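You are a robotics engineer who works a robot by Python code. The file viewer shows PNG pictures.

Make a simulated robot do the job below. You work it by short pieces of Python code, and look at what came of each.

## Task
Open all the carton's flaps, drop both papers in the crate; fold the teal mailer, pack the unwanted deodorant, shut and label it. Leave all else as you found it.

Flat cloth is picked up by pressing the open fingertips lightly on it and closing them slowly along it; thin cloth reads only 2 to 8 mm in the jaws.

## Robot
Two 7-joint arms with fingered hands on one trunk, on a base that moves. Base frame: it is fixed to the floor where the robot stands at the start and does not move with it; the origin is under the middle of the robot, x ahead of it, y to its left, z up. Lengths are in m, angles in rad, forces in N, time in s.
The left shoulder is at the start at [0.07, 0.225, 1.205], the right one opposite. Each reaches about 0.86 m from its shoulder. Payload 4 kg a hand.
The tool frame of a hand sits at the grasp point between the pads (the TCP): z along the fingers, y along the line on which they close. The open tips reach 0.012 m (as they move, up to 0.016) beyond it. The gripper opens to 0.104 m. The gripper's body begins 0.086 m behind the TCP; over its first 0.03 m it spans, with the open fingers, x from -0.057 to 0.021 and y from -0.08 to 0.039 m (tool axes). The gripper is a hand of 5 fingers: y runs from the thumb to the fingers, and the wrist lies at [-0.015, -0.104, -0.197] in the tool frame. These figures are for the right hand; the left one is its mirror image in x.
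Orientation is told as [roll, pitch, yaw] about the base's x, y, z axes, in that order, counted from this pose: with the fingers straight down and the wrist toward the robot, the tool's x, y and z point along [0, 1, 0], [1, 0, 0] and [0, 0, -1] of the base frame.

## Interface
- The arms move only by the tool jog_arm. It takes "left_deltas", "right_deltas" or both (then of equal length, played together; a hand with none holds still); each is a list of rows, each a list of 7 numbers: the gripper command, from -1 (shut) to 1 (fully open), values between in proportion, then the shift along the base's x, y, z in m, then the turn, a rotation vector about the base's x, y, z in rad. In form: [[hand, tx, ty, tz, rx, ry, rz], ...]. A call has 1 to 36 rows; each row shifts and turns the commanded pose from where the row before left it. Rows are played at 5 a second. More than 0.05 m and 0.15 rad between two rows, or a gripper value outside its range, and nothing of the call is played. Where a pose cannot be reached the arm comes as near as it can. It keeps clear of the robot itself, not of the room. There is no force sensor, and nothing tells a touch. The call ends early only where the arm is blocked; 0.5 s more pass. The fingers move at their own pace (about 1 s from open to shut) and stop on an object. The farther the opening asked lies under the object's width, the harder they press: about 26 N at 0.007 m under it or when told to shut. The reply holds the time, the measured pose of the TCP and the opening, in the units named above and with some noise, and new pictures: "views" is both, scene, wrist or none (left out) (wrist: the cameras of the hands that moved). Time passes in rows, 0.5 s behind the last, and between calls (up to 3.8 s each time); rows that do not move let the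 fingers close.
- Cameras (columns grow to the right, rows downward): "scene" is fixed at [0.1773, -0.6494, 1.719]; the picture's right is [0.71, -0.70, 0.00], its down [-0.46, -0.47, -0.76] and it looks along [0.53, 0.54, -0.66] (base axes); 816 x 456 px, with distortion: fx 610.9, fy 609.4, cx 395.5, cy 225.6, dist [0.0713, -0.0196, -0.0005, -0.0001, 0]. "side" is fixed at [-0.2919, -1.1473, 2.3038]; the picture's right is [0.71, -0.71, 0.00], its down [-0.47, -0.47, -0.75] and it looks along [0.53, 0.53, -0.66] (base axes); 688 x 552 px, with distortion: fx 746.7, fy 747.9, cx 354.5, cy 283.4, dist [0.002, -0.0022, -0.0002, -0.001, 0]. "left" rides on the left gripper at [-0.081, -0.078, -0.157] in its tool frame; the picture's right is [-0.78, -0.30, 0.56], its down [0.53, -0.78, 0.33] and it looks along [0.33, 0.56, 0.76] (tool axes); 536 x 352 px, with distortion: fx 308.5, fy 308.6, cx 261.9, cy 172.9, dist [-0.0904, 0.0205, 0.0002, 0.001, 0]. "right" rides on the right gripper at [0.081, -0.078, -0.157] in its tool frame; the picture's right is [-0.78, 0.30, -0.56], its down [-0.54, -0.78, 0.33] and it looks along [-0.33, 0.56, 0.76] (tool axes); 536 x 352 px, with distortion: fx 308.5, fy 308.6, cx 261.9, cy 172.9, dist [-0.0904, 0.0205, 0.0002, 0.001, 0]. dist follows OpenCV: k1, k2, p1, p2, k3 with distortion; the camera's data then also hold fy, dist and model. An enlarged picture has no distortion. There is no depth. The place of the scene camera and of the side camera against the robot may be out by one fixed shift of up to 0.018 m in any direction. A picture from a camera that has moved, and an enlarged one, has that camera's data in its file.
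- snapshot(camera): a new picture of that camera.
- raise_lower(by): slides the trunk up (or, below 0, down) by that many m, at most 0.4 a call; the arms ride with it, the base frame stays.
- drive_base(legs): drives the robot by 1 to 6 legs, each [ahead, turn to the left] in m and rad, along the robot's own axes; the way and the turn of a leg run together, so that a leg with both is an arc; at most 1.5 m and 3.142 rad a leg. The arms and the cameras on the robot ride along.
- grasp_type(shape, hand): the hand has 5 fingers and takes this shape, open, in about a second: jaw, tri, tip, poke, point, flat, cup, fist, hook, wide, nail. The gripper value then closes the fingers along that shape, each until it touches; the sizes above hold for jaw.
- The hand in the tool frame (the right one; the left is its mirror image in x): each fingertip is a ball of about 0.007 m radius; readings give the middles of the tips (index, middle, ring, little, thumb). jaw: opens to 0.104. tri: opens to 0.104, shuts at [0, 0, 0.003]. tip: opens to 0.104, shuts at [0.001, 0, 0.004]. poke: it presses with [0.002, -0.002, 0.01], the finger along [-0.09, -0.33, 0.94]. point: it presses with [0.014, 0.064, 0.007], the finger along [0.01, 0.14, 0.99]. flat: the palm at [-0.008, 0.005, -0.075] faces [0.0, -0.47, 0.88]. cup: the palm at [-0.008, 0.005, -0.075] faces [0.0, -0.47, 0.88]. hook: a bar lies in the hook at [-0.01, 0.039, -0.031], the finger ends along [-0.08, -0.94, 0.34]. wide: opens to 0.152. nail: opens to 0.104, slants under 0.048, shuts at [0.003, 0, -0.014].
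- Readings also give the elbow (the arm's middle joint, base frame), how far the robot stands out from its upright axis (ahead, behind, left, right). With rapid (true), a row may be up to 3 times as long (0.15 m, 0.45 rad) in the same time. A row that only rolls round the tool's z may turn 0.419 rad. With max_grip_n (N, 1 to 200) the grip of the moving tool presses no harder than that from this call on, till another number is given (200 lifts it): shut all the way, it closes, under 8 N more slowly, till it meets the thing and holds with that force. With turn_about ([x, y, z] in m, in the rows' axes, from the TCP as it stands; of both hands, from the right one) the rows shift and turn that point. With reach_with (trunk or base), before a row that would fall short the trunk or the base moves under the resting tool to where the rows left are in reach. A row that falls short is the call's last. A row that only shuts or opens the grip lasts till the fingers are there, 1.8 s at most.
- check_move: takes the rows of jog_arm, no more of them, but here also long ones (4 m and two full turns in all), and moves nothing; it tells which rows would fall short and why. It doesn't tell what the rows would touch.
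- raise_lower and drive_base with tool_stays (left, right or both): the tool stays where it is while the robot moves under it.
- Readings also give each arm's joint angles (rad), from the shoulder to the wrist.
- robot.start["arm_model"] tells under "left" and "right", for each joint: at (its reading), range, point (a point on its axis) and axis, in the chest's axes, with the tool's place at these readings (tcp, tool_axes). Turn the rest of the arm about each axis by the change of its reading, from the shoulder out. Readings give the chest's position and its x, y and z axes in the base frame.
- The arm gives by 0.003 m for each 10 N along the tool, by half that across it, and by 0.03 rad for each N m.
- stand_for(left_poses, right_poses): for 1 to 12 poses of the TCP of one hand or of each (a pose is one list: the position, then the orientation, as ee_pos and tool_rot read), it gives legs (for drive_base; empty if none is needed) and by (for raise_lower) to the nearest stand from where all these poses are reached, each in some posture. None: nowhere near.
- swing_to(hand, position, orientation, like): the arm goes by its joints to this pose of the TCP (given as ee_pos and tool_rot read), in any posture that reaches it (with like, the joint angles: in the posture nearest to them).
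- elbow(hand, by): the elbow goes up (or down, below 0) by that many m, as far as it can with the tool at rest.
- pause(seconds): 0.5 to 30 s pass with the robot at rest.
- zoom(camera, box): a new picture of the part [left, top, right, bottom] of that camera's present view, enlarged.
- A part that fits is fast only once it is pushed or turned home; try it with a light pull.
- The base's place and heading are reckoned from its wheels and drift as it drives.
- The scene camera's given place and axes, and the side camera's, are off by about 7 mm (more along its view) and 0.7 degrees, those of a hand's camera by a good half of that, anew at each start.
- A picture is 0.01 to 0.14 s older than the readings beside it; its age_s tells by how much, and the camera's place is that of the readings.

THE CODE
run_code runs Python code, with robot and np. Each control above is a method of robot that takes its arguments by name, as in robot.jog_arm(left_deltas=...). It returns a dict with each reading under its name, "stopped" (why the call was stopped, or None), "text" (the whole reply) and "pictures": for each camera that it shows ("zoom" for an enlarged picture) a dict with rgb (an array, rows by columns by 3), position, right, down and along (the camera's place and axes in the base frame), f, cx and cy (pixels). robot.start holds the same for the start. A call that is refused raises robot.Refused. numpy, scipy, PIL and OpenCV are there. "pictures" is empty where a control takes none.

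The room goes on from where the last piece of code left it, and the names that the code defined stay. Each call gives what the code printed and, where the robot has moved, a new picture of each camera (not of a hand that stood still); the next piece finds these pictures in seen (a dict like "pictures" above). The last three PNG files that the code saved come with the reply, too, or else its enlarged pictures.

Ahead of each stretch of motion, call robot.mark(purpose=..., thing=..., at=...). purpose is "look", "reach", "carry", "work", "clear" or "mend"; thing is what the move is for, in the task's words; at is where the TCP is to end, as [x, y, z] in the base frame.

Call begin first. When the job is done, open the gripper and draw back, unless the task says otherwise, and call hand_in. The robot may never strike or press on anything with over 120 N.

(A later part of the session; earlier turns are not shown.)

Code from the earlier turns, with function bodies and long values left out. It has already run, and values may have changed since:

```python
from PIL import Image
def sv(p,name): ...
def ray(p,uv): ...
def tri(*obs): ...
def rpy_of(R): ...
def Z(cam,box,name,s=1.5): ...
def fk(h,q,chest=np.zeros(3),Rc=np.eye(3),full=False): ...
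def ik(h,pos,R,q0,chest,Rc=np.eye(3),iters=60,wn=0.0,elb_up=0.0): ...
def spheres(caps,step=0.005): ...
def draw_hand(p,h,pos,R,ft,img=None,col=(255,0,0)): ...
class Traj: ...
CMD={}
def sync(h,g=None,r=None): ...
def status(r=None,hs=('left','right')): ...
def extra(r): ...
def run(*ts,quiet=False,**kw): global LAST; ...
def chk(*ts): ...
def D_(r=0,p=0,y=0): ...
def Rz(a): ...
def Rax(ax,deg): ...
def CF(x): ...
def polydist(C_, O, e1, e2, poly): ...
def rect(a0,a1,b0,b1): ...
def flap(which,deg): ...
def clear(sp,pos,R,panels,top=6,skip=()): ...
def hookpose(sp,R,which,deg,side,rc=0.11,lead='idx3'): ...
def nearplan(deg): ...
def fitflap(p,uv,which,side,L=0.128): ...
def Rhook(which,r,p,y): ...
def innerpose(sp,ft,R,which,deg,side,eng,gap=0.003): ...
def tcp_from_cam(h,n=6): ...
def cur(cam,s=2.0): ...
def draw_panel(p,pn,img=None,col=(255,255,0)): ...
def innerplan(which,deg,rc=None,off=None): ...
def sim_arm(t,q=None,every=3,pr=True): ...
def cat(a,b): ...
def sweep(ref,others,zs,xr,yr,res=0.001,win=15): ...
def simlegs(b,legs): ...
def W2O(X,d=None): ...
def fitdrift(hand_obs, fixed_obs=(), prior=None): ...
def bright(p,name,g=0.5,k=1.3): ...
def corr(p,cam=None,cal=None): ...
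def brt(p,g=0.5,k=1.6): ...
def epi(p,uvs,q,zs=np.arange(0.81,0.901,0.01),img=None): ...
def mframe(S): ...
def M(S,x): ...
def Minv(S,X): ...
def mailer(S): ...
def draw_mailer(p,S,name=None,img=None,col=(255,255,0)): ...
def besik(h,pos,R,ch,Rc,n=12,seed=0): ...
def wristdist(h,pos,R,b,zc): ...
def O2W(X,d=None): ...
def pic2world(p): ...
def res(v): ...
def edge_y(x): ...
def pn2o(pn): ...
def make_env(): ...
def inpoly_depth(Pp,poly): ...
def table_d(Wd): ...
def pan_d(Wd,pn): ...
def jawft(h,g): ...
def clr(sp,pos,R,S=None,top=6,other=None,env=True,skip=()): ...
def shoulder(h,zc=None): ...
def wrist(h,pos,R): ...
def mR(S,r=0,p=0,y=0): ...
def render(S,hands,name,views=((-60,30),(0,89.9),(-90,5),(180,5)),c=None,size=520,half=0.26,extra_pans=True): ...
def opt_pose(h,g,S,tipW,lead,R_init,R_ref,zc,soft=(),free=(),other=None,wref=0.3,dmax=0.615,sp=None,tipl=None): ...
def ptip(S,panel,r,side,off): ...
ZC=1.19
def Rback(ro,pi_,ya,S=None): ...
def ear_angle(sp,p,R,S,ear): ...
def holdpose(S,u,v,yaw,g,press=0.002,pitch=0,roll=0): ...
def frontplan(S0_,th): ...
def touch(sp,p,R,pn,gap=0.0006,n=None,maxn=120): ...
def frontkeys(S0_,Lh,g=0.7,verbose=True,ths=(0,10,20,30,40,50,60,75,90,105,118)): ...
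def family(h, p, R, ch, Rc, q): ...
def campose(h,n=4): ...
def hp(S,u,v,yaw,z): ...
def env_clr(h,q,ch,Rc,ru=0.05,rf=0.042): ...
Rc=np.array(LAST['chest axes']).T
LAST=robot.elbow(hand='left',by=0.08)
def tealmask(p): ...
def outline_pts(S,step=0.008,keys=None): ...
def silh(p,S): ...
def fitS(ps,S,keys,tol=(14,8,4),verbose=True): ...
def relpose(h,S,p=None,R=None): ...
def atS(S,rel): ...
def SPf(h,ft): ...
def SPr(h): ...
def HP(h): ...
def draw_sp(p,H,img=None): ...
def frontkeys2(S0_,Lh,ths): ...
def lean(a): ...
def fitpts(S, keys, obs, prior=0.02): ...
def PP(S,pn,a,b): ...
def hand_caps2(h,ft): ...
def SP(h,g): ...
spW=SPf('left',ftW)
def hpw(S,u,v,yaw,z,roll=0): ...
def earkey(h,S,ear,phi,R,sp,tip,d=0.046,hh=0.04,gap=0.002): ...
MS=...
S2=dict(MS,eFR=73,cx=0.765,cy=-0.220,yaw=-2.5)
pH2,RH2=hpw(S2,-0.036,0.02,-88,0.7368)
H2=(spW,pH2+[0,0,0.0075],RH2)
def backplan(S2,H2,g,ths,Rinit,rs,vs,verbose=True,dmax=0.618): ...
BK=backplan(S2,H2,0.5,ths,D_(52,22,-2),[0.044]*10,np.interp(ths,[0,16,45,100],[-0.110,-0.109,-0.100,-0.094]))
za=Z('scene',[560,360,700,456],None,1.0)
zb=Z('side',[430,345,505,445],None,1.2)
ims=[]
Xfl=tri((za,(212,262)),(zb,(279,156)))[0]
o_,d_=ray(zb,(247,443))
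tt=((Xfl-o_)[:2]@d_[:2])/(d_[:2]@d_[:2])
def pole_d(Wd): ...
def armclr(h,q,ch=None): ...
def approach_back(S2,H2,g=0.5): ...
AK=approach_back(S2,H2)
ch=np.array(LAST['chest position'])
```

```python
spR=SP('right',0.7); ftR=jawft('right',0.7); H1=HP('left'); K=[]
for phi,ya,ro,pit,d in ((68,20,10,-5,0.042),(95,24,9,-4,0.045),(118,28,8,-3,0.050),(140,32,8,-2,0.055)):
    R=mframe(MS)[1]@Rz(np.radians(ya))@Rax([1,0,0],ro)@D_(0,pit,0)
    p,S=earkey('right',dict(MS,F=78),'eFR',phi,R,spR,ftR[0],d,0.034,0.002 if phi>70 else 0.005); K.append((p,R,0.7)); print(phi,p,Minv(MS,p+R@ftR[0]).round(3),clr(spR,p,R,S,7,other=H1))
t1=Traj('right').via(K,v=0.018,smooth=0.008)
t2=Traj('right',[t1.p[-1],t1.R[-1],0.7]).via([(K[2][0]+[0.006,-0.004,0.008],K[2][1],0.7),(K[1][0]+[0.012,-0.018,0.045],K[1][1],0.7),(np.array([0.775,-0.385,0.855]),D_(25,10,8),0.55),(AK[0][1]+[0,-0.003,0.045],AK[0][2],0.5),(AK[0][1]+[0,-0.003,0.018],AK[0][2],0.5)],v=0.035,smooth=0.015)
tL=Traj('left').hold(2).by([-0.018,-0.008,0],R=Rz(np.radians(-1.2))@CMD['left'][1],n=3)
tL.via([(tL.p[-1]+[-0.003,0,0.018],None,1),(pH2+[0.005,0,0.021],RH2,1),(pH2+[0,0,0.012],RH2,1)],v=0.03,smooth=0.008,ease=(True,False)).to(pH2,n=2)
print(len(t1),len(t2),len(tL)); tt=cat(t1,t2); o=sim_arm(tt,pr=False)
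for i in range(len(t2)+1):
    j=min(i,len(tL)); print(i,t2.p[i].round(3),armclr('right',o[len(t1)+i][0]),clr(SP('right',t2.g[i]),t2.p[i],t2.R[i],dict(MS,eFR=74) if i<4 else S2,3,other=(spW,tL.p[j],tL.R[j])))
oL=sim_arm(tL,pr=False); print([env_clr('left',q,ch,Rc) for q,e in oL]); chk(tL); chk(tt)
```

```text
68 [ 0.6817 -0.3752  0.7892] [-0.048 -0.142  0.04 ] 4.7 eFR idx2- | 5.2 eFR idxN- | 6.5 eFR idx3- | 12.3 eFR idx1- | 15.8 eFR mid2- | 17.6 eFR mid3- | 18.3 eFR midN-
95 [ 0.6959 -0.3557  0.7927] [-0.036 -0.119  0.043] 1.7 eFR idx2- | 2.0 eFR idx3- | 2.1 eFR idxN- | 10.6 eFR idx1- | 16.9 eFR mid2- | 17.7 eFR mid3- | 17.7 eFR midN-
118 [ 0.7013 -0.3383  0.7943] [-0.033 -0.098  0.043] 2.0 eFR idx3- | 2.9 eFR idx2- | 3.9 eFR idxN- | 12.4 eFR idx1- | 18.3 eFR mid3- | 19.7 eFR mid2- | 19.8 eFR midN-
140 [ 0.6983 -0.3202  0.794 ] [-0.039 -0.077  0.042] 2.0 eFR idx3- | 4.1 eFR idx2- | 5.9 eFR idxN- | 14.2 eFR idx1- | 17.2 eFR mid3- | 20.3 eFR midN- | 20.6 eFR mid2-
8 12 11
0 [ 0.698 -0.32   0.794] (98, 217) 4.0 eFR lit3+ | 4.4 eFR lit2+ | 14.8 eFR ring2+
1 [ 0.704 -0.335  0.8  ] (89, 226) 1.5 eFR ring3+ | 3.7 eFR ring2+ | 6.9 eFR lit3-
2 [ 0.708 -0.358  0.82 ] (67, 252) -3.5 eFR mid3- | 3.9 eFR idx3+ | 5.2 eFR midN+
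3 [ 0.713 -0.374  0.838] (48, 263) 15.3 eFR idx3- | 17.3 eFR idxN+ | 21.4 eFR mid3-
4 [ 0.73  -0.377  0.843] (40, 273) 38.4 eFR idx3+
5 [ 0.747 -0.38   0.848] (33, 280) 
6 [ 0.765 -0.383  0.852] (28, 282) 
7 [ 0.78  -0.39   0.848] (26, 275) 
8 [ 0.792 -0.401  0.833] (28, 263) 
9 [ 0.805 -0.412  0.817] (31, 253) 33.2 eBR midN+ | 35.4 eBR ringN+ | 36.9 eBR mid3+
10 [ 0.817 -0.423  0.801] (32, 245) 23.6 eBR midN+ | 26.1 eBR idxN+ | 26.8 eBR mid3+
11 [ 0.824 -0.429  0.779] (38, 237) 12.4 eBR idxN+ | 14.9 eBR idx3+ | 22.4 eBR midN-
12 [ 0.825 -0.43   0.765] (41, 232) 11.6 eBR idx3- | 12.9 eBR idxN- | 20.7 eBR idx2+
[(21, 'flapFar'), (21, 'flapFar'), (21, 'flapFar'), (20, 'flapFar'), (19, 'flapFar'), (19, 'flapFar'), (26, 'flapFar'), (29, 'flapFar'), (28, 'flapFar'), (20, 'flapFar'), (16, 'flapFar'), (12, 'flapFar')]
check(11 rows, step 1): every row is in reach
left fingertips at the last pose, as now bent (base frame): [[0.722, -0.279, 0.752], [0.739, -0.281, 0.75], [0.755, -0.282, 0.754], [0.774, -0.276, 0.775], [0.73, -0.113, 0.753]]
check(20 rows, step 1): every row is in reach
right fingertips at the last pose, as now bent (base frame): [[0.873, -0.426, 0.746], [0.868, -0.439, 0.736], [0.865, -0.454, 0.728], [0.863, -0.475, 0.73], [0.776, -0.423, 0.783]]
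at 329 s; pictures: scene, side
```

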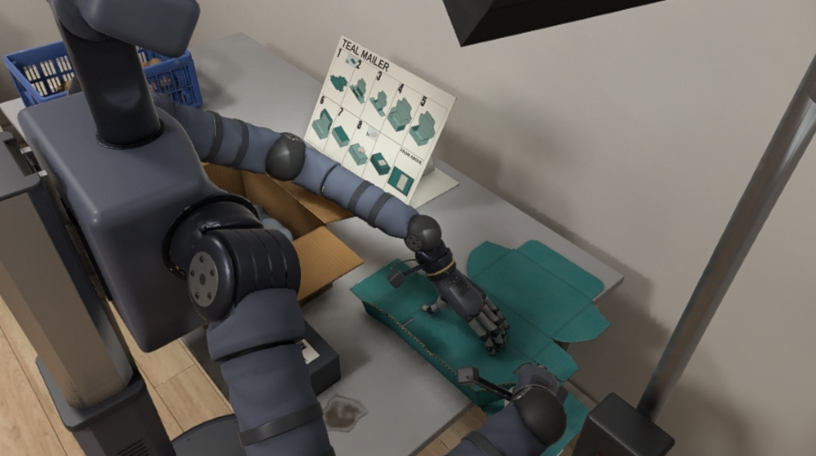

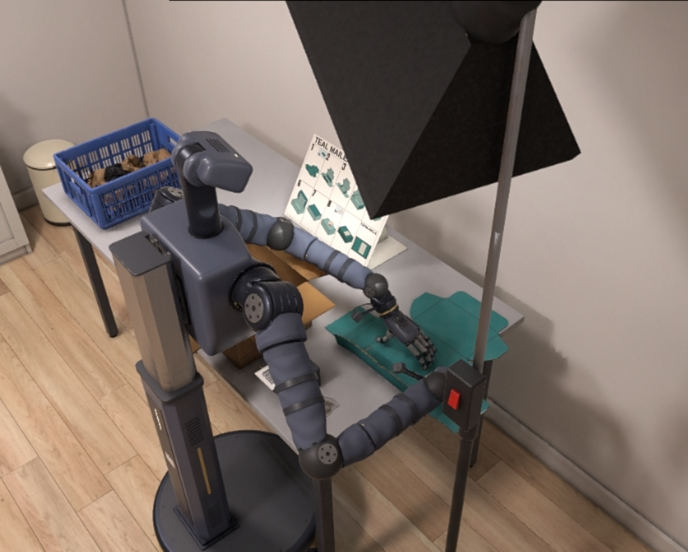

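```python
t2=Traj('right',[t1.p[-1],t1.R[-1],0.7]).via([(K[2][0]+[0.006,-0.004,0.008],K[2][1],0.7),(K[1][0]+[0.014,-0.010,0.048],K[1][1],0.7),(np.array([0.785,-0.368,0.85]),D_(22,8,6),0.55),(AK[0][1]+[0,-0.003,0.045],AK[0][2],0.5),(AK[0][1]+[0,-0.003,0.018],AK[0][2],0.5)],v=0.035,smooth=0.015)
o=sim_arm(cat(t1,t2),pr=False); worst=[]
for i in range(2,len(t2)+1,2):
    q=o[len(t1)+i][0]; worst.append(min([armclr('right',qq)[0] for k,qq,e in family('right',t2.p[i],t2.R[i],ch,Rc,q) if abs(k)<5]+[armclr('right',q)[0]]))
print(worst); assert min(worst)>5
robot.mark(purpose='work',thing='teal mailer (crease the front right ear)',at=[float(x) for x in t1.p[-1]])
run(t1); r1=cur('right',2)
robot.mark(purpose='reach',thing='teal mailer (back wall)',at=[float(x) for x in t2.p[-1]])
run(tL,t2); print(armclr('right',np.array(LAST['right_joint angles'])),env_clr('left',np.array(LAST['left_joint angles']),np.array(LAST['chest position']),Rc))
r_=cur('right',2); l_=cur('left',2); sc_=Z('scene',[300,220,620,456],None,1.4); sd_=Z('side',[300,270,520,450],None,1.3)
MS=fitS([sc_,sd_,r_],dict(S2,F=75),['cx','cy','yaw'],tol=(12,6,4))
draw_mailer(r1,dict(MS,cx=0.78,cy=-0.213,yaw=-1.3,eFR=138),'a.png'); draw_mailer(r_,MS,'b.png'); draw_mailer(sc_,MS,'c.png')
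```

```text
[42, 27, 22, 10, 10, 27]
TEXT: ["right joints allow a turn about the tool's z of: [2.269, -2.967]"]
t 331.6 stopped None chest [0.3443, 0.0577, 1.1917] base [0.3462, 0.0575, -0.084]
  right jaw pos [0.6976, -0.3205, 0.7938] rpy [ 7.8 -1.9 30.2] gap 0.0875 err mm [-0.7 -0.3 -0.2] deg [-0.2 -0.  -0.2]
    q [-0.398, 0.901, 0.195, 1.955, 1.34, -1.011, -0.515] elbow [0.3164, -0.4242, 0.9944]
TEXT: ["left joints allow a turn about the tool's z of: [0.698, -1.047]", "right joints allow a turn about the tool's z of: [1.745, -0.349]"]
t 334.9 stopped None chest [0.344, 0.0574, 1.1922] base [0.3462, 0.0575, -0.084]
  left wide pos [0.7281, -0.2001, 0.7445] rpy [  0.3  -1.  -90.5] gap 0.152 err mm [-1.8 -1.7  7.7] deg [-0.6 -0.3 -0. ]
    q [0.974, -0.077, -1.632, 1.244, 1.091, -0.728, -0.147] elbow [0.7004, 0.208, 1.0046]
  right jaw pos [0.8227, -0.4296, 0.764] rpy [41.8 22.3 -5. ] gap 0.0793 err mm [-1.8 -0.1 -1. ] deg [-0.1  0.4  0.1]
    q [0.489, 0.784, -0.171, 0.829, 1.466, -1.351, -0.161] elbow [0.5041, -0.4096, 0.9925]
(42, 228) (15, 'flapFar')
{'cx': 0.7621, 'cy': -0.2186, 'yaw': -2.9191} inliers 296 of 525
at 336 s; pictures: scene, right, left, side, a.png, b.png, c.png
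```

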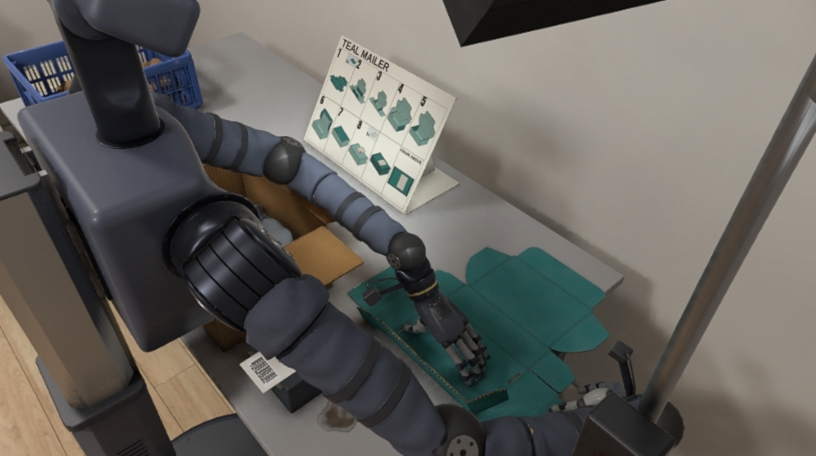

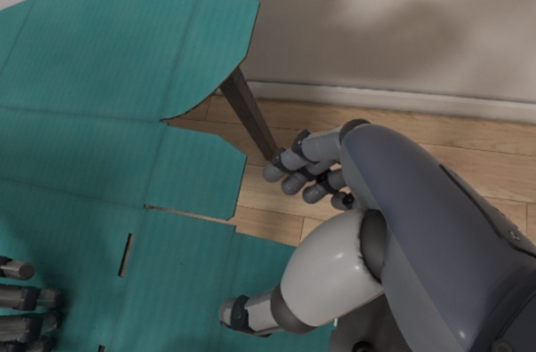

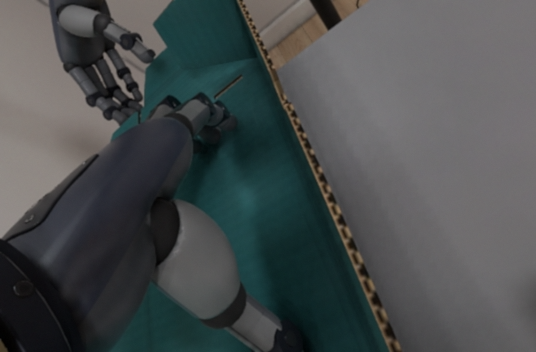

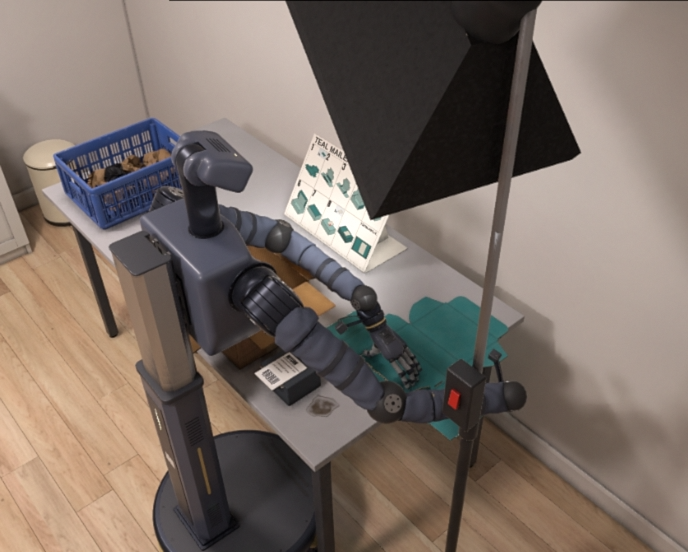

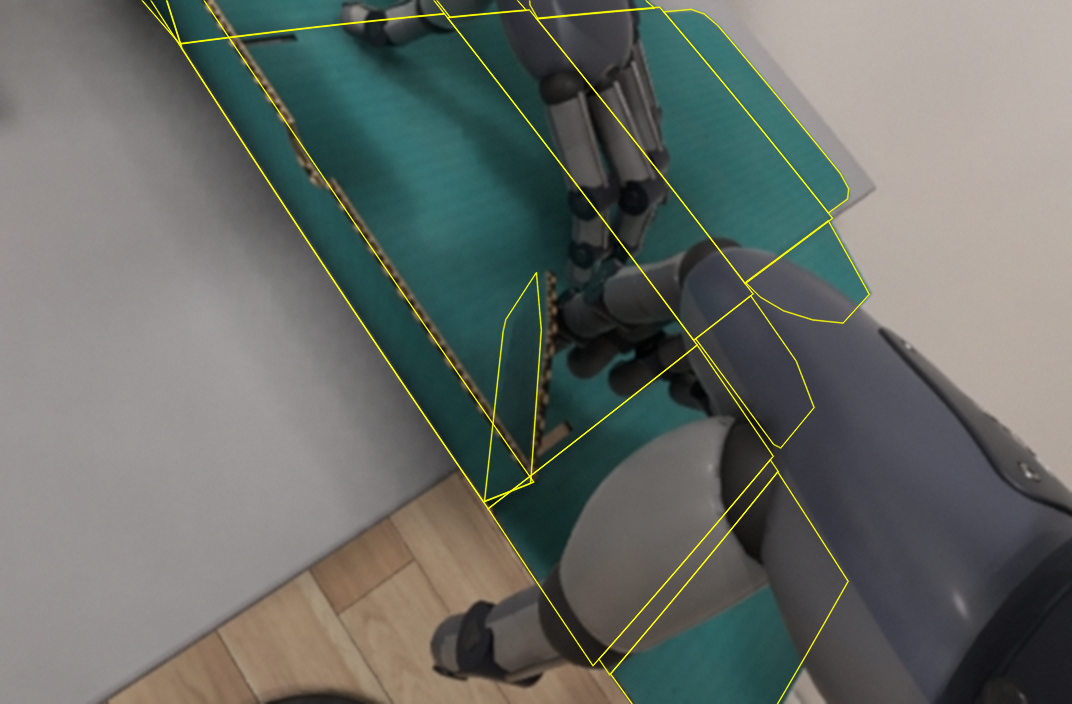

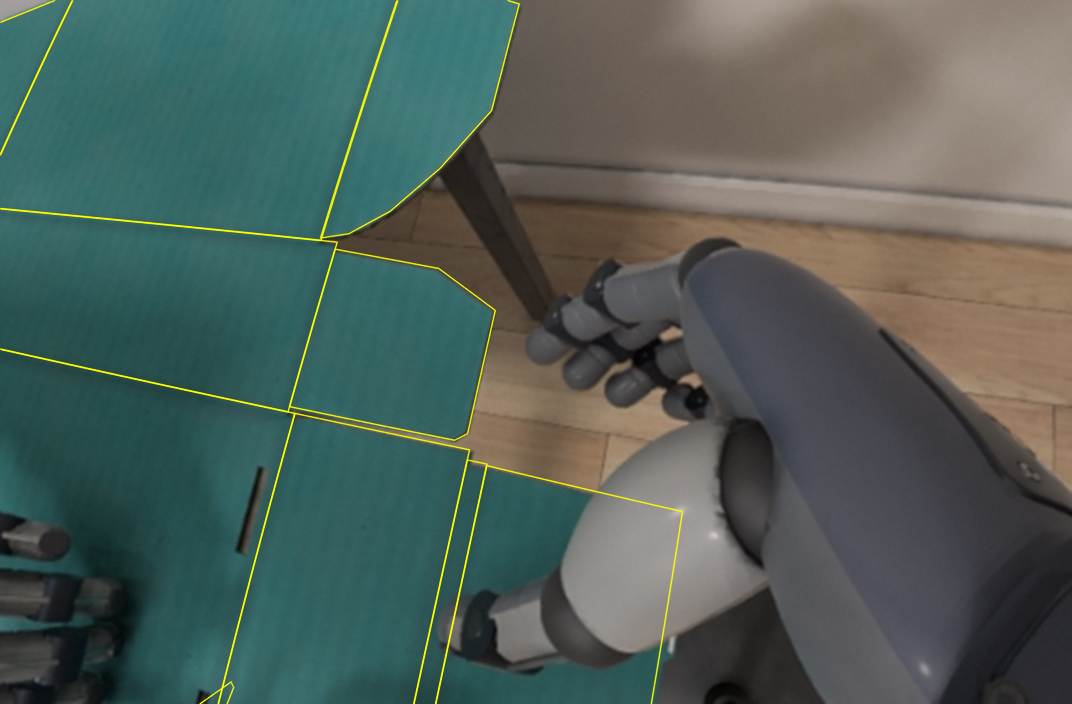

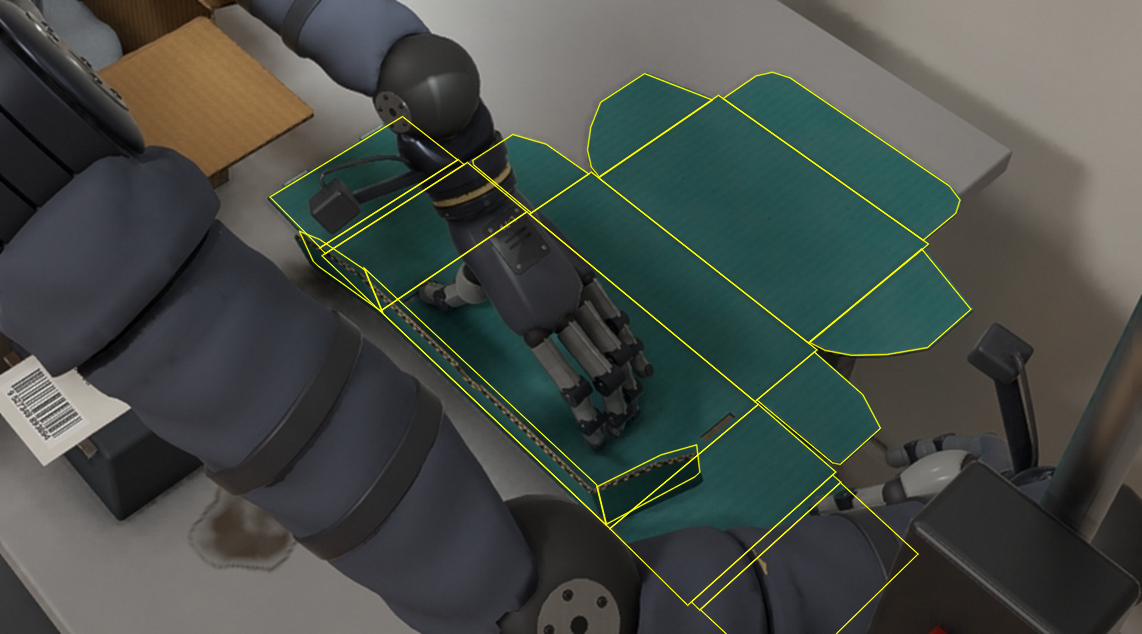

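```python
MS.update(F=73,eFR=71); H2=HP('left')
AK=approach_back(MS,H2)
ths=[0,8,16,30,45,60,80,100,118,133]
BK=backplan(MS,H2,0.5,ths,D_(56,23,-3),[0.045]*10,np.interp(ths,[0,16,45,100],[-0.109,-0.108,-0.099,-0.093]),dmax=0.61)
sp=SP('right',0.5); BK2=[]
for th,p,R in BK:
    pn=mailer(dict(MS,B=th))['B']; n=np.cross(pn[1],pn[2]); BK2.append((th,touch(sp,p-0.008*n,R,pn,0.0022 if th==0 else 0.0012),R))
t1=Traj('right').via([(p,R,0.5) for nm,p,R in AK]+[(BK2[0][1],BK2[0][2],0.5)],v=0.014,smooth=0.006,ease=(True,False)).via([(p,R,0.5) for th,p,R in BK2[1:6]],v=0.011,smooth=0.006,ease=(False,True))
t2=Traj('right',[t1.p[-1],t1.R[-1],0.5]).via([(p,R,0.5) for th,p,R in BK2[6:]],v=0.012,w=0.1,smooth=0.006)
tt=cat(t1,t2); print(len(t1),len(t2)); o=sim_arm(tt,every=4); print([armclr('right',q)[0] for q,e in o]); print(min((table_d(p+sp[0]@R.T)-sp[1]).min() for p,R in zip(tt.p,tt.R))); chk(tt)
```

```text
A [ 0.82  -0.426  0.747] [42. 22. -5.] 0.0 reach 0.605 ear 0 7.0 R2 th3+ | 9.9 R1 th3+ | 10.0 R2 thN+ | 13.3 R1 thN+ | 14.4 R th3+ | 17.5 R thN+
A2 [ 0.821 -0.405  0.755] [46. 22. -5.] 0.0 reach 0.595 ear 4 3.8 eBR idx2- | 6.2 eBR idx3- | 13.8 R th3+ | 14.3 R1 th3+ | 14.8 eBR idx1+ | 16.7 R thN+
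B [ 0.824 -0.382  0.776] [52. 22. -4.] 0.0 reach 0.586 ear 32 1.3 eBR idx2- | 4.3 eBR idx1- | 5.3 eBR idx3- | 11.9 eBR idxN- | 19.5 eBR mid2- | 20.1 eBR mid1-
B2 [ 0.827 -0.358  0.766] [56. 23. -3.] 0.0 reach 0.588 ear 38 3.7 eBR idx3- | 4.7 eBR idx2- | 5.8 eBR idx1- | 7.7 eBR idxN- | 8.8 B idxN- | 9.5 B idx3-
0 [ 0.832 -0.337  0.758] [62. 25. -3.] 0.0 reach 0.591 ear None -1.1 B idx3- | 0.4 B idx2- | 5.0 R2 palm+ | 9.4 table idxN+ | 10.6 B idxN- | 10.9 table idx3+
8 [ 0.833 -0.336  0.765] [64. 25. -3.] 0.0 reach 0.593 ear None -0.5 B idx3- | 0.8 B idx2- | 6.4 R2 palm+ | 8.8 table idxN+ | 10.4 table idx3+ | 11.0 B idxN-
16 [ 0.833 -0.336  0.771] [64. 26. -3.] 0.0 reach 0.59 ear None -0.1 B idx3- | 1.0 B idx2- | 8.4 table idxN+ | 10.4 R2 palm+ | 10.5 wR idx2- | 10.6 table idx3+
30 [ 0.831 -0.333  0.783] [69. 28.  0.] 0.0 reach 0.596 ear 24 0.6 B idx2- | 1.2 B idx3- | 8.6 table midN+ | 9.3 wR idx2- | 9.5 table idxN+ | 9.9 B mid3-
45 [ 0.826 -0.328  0.794] [69. 28.  0.] 0.0 reach 0.584 ear 24 1.2 B idx3- | 1.5 B idx2- | 6.2 B mid3- | 7.7 table midN+ | 8.5 wR idx2- | 9.0 wR idx1-
60 [ 0.819 -0.326  0.803] [69. 28.  0.] 0.0 reach 0.574 ear 18 1.2 B idx3- | 2.1 B mid3- | 3.5 B idx2- | 4.1 B ring3- | 6.1 R lit3+ | 7.3 B mid2-
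80 [ 0.803 -0.327  0.801] [68. 14.  5.] 0.01 reach 0.575 ear 14 0.8 B mid3- | 1.2 B idx3- | 2.1 B ring3- | 5.5 B idx2- | 6.0 R lit3+ | 7.4 B mid2-
100 [ 0.789 -0.332  0.799] [55.  6. 13.] 0.02 reach 0.562 ear 0 -0.1 B mid3- | 1.2 B idx3- | 1.5 B ring3- | 4.9 eFR th3+ | 5.0 wR palm- | 6.2 eFR th2+
118 [ 0.775 -0.329  0.805] [54. 16. 11.] 0.77 reach 0.545 ear None -6.5 B mid3- | -3.4 B ring3+ | -2.0 B midN- | 0.2 B ringN+ | 1.2 B idx3- | 4.2 eFR th3+
133 [ 0.764 -0.326  0.802] [54. 19.  7.] 1.48 reach 0.529 ear None -7.0 B mid3- | 0.5 B mid2- | 0.8 B midN+ | 1.2 B idx3- | 1.2 wR th1+ | 1.4 B ring3+
16 10
right 0 [ 0.825 -0.43   0.765] [ 0.5   0.78 -0.17  0.82  1.47 -1.35 -0.16] 0.0 [ 0.505 -0.413  0.994]
right 4 [ 0.821 -0.402  0.758] [ 0.42  0.75 -0.13  0.89  1.52 -1.33 -0.11] 0.0 [ 0.492 -0.406  0.979]
right 8 [ 0.827 -0.359  0.767] [ 0.38  0.7  -0.1   0.94  1.58 -1.34 -0.03] 0.0 [ 0.488 -0.393  0.965]
right 12 [ 0.833 -0.335  0.774] [ 0.38  0.66 -0.08  0.9   1.65 -1.38  0.05] 0.0 [ 0.494 -0.383  0.957]
right 16 [ 0.818 -0.326  0.803] [ 0.31  0.69 -0.04  1.05  1.69 -1.41  0.17] 0.0001 [ 0.474 -0.39   0.957]
right 20 [ 0.799 -0.329  0.801] [ 0.26  0.68  0.03  1.05  1.76 -1.44 -0.19] 0.0 [ 0.462 -0.386  0.95 ]
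right 24 [ 0.783 -0.33   0.807] [ 0.24  0.75 -0.03  1.2   1.66 -1.45 -0.15] 0.0 [ 0.453 -0.403  0.963]
right 26 [ 0.77  -0.326  0.808] [ 0.15  0.78 -0.    1.31  1.65 -1.4  -0.01] 0.0 [ 0.43  -0.408  0.963]
[43, 43, 45, 46, 48, 49, 51, 58, 65, 71, 78, 76, 75, 74, 72, 69, 67, 65, 62, 59, 58, 58, 58, 58, 60, 58, 57]
0.007634696324980126
check(26 rows, step 1): every row is in reach
right fingertips at the last pose, as now bent (base frame): [[0.814, -0.313, 0.795], [0.811, -0.324, 0.782], [0.81, -0.337, 0.771], [0.81, -0.357, 0.768], [0.725, -0.329, 0.821]]
at 340 s; pictures: scene, side
```

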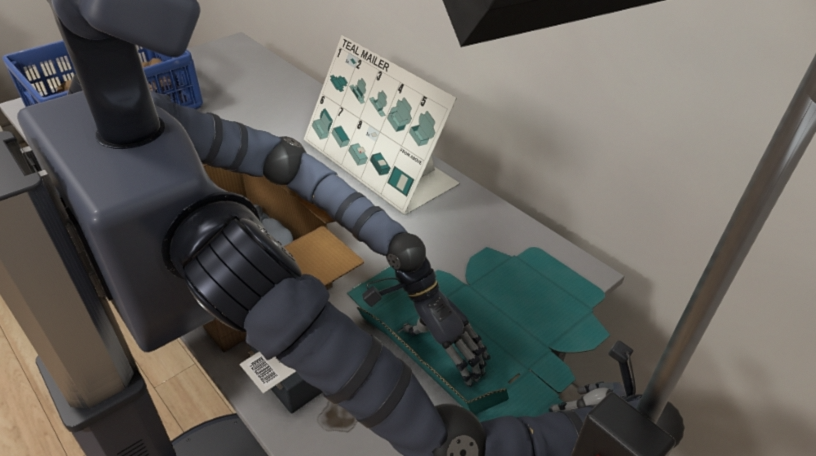

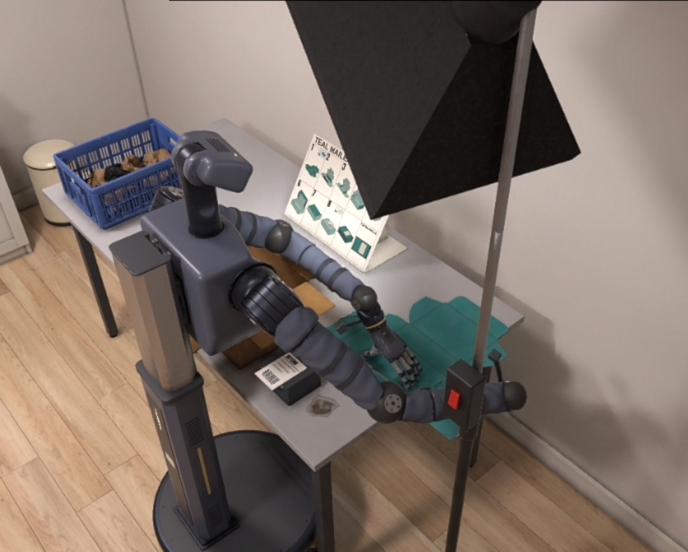

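```python
robot.mark(purpose='work',thing='teal mailer (fold up the back wall)',at=[float(x) for x in t1.p[-1]])
run(t1); print(LAST['right_fingertips'],armclr('right',np.array(LAST['right_joint angles'])))
r_=cur('right',2); sc_=Z('scene',[300,170,660,456],None,1.3); sd_=Z('side',[300,240,540,450],None,1.3)
Sx=dict(MS,B=60,eBR=20)
draw_mailer(r_,Sx,'a.png'); draw_mailer(sc_,Sx,'b.png'); draw_mailer(sd_,Sx,'c.png')
```

```text
TEXT: ["right joints allow a turn about the tool's z of: [1.745, -0.698]"]
t 344.6 stopped None chest [0.3445, 0.057, 1.1922] base [0.3462, 0.0575, -0.084]
  right jaw pos [0.8206, -0.3305, 0.8026] rpy [68.3 28.2 -1.2] gap 0.0794 err mm [ 2.3 -4.1 -0.9] deg [-0.4  0.4 -1. ]
    q [0.314, 0.689, -0.028, 1.038, 1.672, -1.415, 0.178] elbow [0.4748, -0.3882, 0.9545]
[[0.0064, 0.0512, 0.0032], [-0.0114, 0.0459, 0.0038], [-0.0276, 0.0471, 0.0], [-0.0433, 0.0464, -0.0138], [-0.0006, -0.0473, 0.0034]] (66, 185)
at 346 s; pictures: scene, right, side, a.png, b.png, c.png
```

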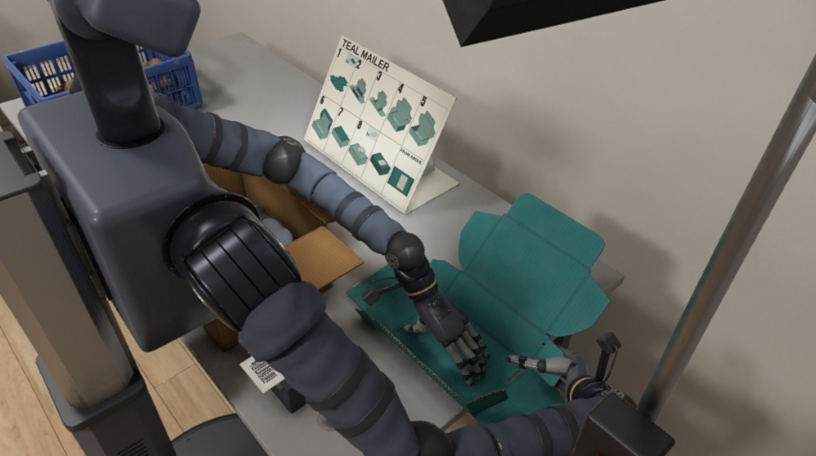

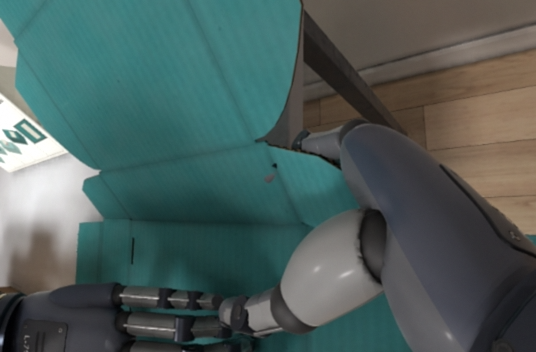

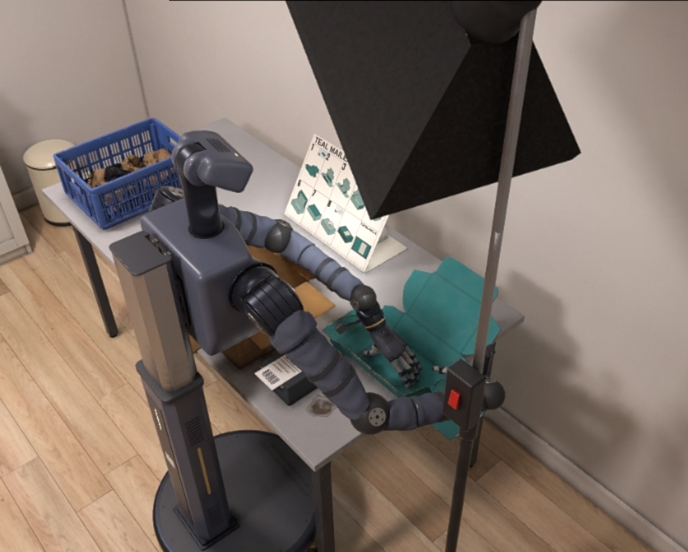

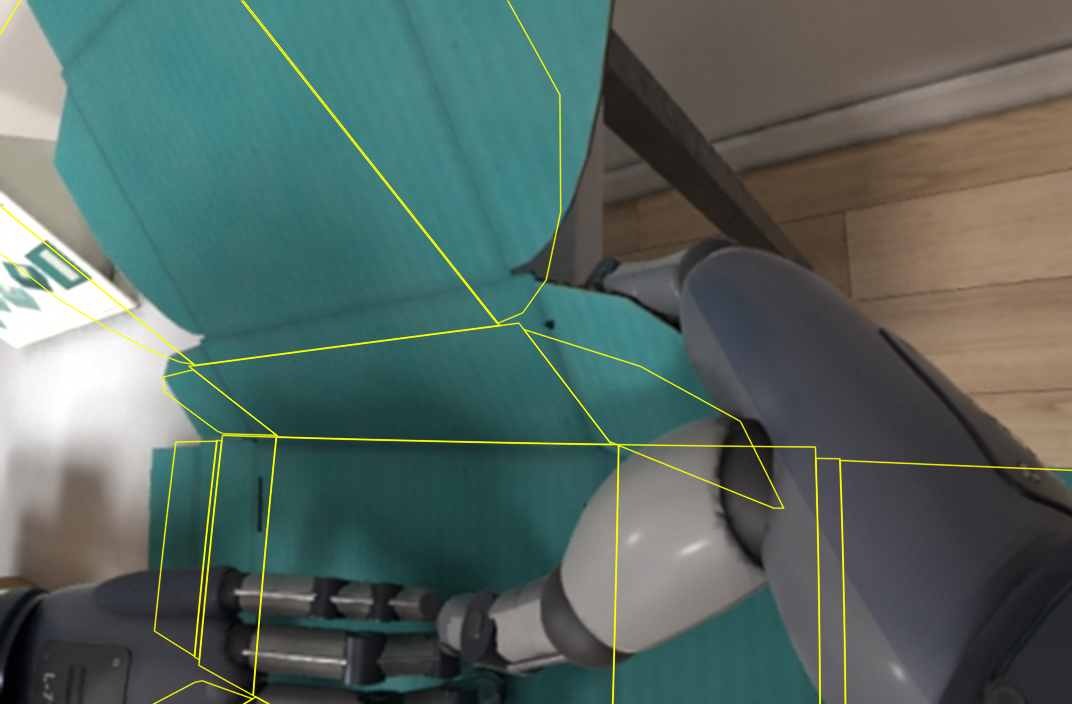

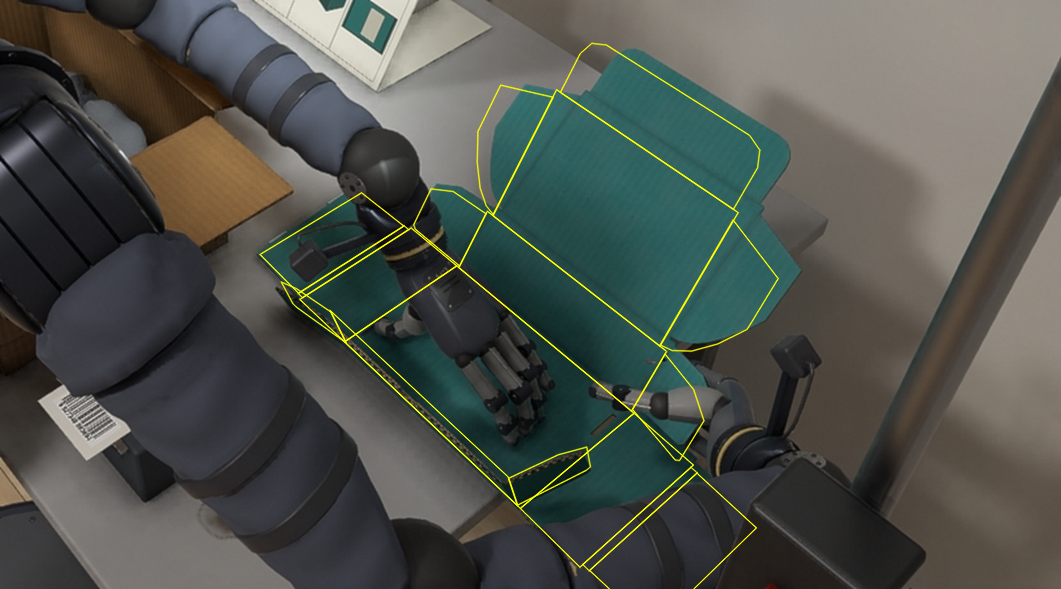

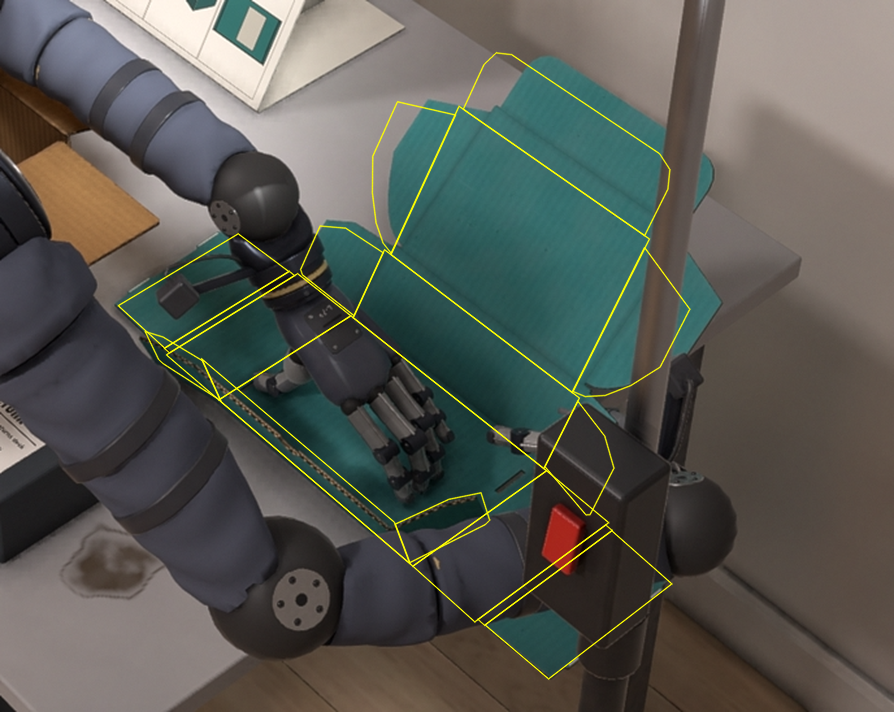

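```python
Sx=fitS([sc_,sd_,r_],dict(MS,B=50,eBR=15),['cx','cy','yaw','B','lid','tuck','eBR','wR'],tol=(14,6,4))
z=Z('right',[220,110,380,230],None,1.7); bright(z,'a.png',0.8,1.1)
draw_mailer(z,Sx,'b.png',img=draw_sp(z,HP('right'))); draw_mailer(r_,Sx,'c.png')
print(clr(*HP('right'),Sx,10,other=HP('left')))
```

```text
{'cx': 0.77, 'cy': -0.2156, 'yaw': -2.4115, 'B': 49.6605, 'lid': -8.8596, 'tuck': 8.0148, 'eBR': 22.0226, 'wR': -15.3152} inliers 291 of 616
-8.0 eBR mid3- | -7.9 B mid3+ | -6.5 B idx3- | -6.1 eBR idx3- | -5.2 eBR idx2- | -4.1 eBR idx1- | -2.6 eBR palm- | -1.8 R lit3- | -1.5 B idx2- | -1.2 R lit2+
at 350 s; pictures: a.png, b.png, c.png
```

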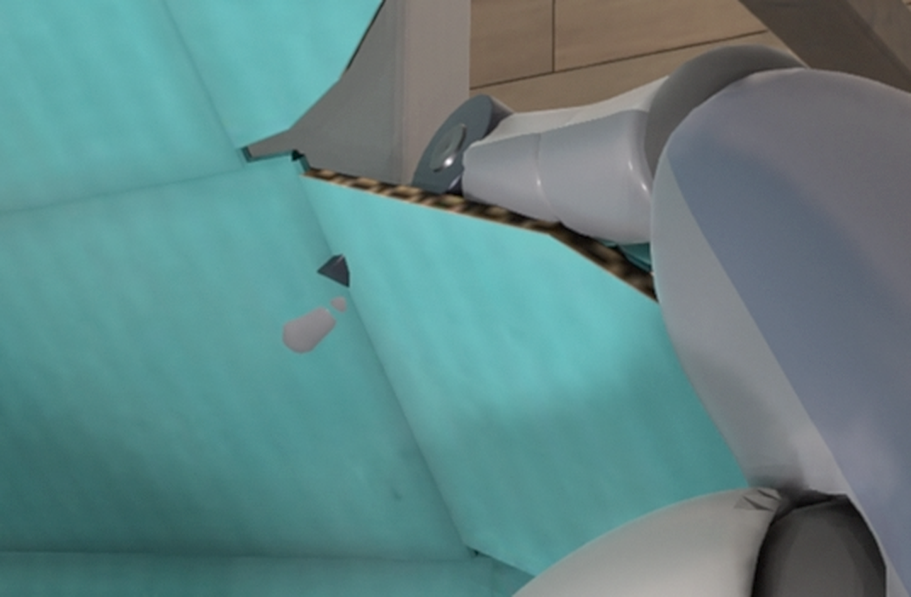

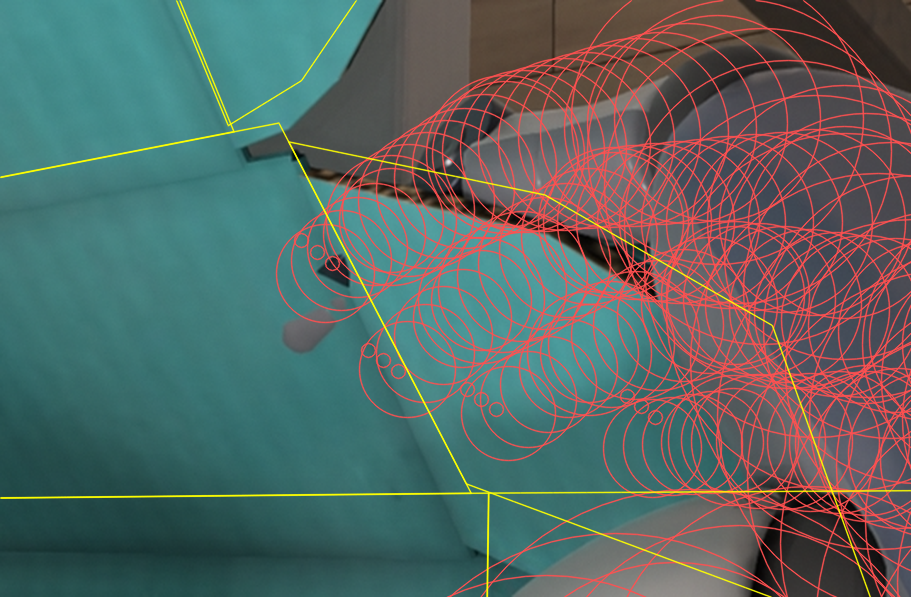

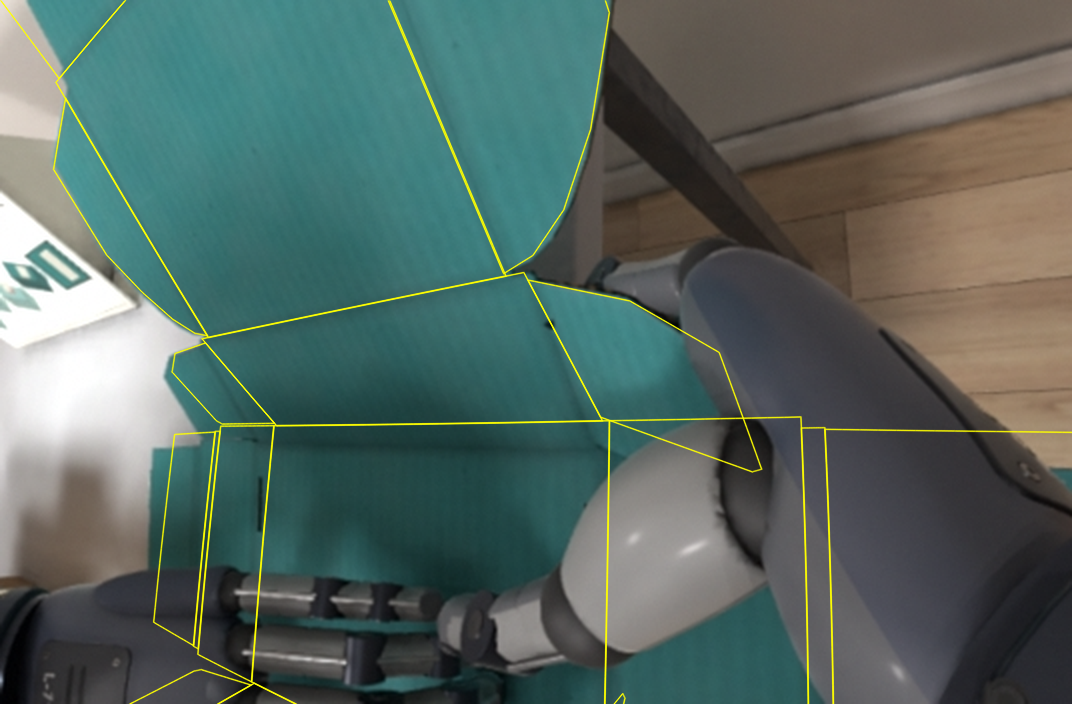

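```python
Sx=fitpts(dict(MS,B=50,eBR=15),['cx','cy','yaw','B','lid','eBR'],[(z,(297,155),'B',(0.068,-0.1125)),(z,(474,552),'B',(0.0,-0.1125)),(z,(550,231),'eBR',(0.045,0.062)),(r_,(260,478),'base',(0.054,0.109)),(r_,(260,531),'base',(0.024,0.109)),(r_,(200,335),'lid',(0,0.105)),(r_,(63,73),'lid',(0.143,0.105)),(r_,(153,449),'L2',(0.065,0.068)),
 (sc_,(260,254),'L2',(0.065,-0.068)),(sc_,(587,91),'lid',(0.143,0.105)),(sc_,(763,214),'lid',(0.143,-0.105)),(sc_,(592,434),'base',(0.024,-0.109)),(sc_,(615,416),'base',(0.054,-0.109))])
print(clr(*HP('right'),Sx,10,other=HP('left')))
H2=HP('left'); V_=mframe(Sx)[1][:,1]; sp=SP('right',0.5); BK3=[]
for th,r,v,rp in ((65,0.052,-0.094,(68,22,1)),(82,0.055,-0.090,(66,12,8)),(100,0.055,-0.088,(60,3,22)),(118,0.055,-0.086,(50,-5,30)),(134,0.054,-0.085,(40,-11,36))):
    S=dict(Sx,B=th,lid=-max(0,th-96)); R=D_(*rp)
    p,R,c=opt_pose('right',0.5,S,ptip(S,'B',r,V_*v,0.0092),'idx3',R,R,ZC,soft=('B',),free=('eBR',),other=H2,wref=1.0,sp=sp,dmax=0.618)
    BK3.append((th,p,R)); print(th,p.round(3),np.degrees(rpy_of(R)).round(),round(c,2),'reach',round(np.linalg.norm(wrist('right',p,R)-shoulder('right',ZC)),3),'ear',ear_angle(sp,p,R,S,'eBR'),clr(sp,p,R,S,8,other=H2,skip=('eBR',)))
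print(clr(*H2,dict(Sx,B=134,lid=-40),5,skip=('base','table','R','L')))
draw_mailer(r_,Sx,'c.png'); draw_mailer(sc_,Sx,'b.png')
```

```text
{'cx': 0.7618, 'cy': -0.2158, 'yaw': -2.3205, 'B': 44.356, 'lid': -3.6345, 'eBR': 23.8205} [ 2.  1. -2. -5.  0.  0. 15. -5. 10. -6. 15. 10.  1. 20. 20. -3. -4.  0. -5.  6. -4.  0. -3.  2. -4.  1.]
-4.9 B idx3- | -4.9 eBR idx3- | -4.7 B mid3- | -4.7 eBR mid3- | -4.1 eBR idx2- | -1.5 B idx2- | -1.3 eBR idx1- | 0.3 eBR palm- | 2.5 eBR mid2- | 3.7 eBR ring3-
65 [ 0.818 -0.321  0.808] [70. 22.  2.] 0.0 reach 0.572 ear 18 1.2 B idx3- | 2.3 B mid3- | 3.8 B idx2- | 4.6 B ring3- | 5.0 wR idx1- | 6.0 wR idx2- | 6.8 lid idx2- | 7.4 B mid2-
82 [ 0.804 -0.322  0.81 ] [67. 12.  9.] 0.0 reach 0.576 ear 6 1.2 B idx3- | 1.2 B mid3- | 3.2 B ring3- | 5.0 wR palm- | 6.2 B idx2- | 6.7 wR idx1- | 7.3 lid idx2- | 7.7 lid idx3-
100 [ 0.79  -0.328  0.806] [58.  4. 20.] 0.0 reach 0.582 ear 0 0.9 B mid3- | 1.2 B idx3- | 3.5 B ring3- | 4.9 eFR th3+ | 5.0 eFR thN+ | 7.6 B midN- | 7.9 lid idx3- | 7.9 wR palm-
118 [ 0.782 -0.336  0.799] [49. -4. 37.] 0.01 reach 0.6 ear 0 1.2 B idx3- | 1.5 B mid3- | 5.0 eFR th3- | 5.1 B midN- | 5.7 B ring3- | 6.4 B idxN- | 7.9 lid idx3- | 9.7 wR th1+
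134 [ 0.772 -0.336  0.786] [ 39. -12.  40.] 0.0 reach 0.581 ear 0 0.9 B mid3- | 1.2 B idx3- | 3.9 B midN- | 4.8 B ring3- | 5.0 wR palm- | 5.7 B idxN- | 7.7 wR th1+ | 8.0 eFR th3-
-2.2 lid palm+ | -0.9 wL wrist+ | 0.9 lid wrist+ | 1.7 lid lit1+ | 2.4 lid lit2+
at 350 s; pictures: c.png, b.png
```

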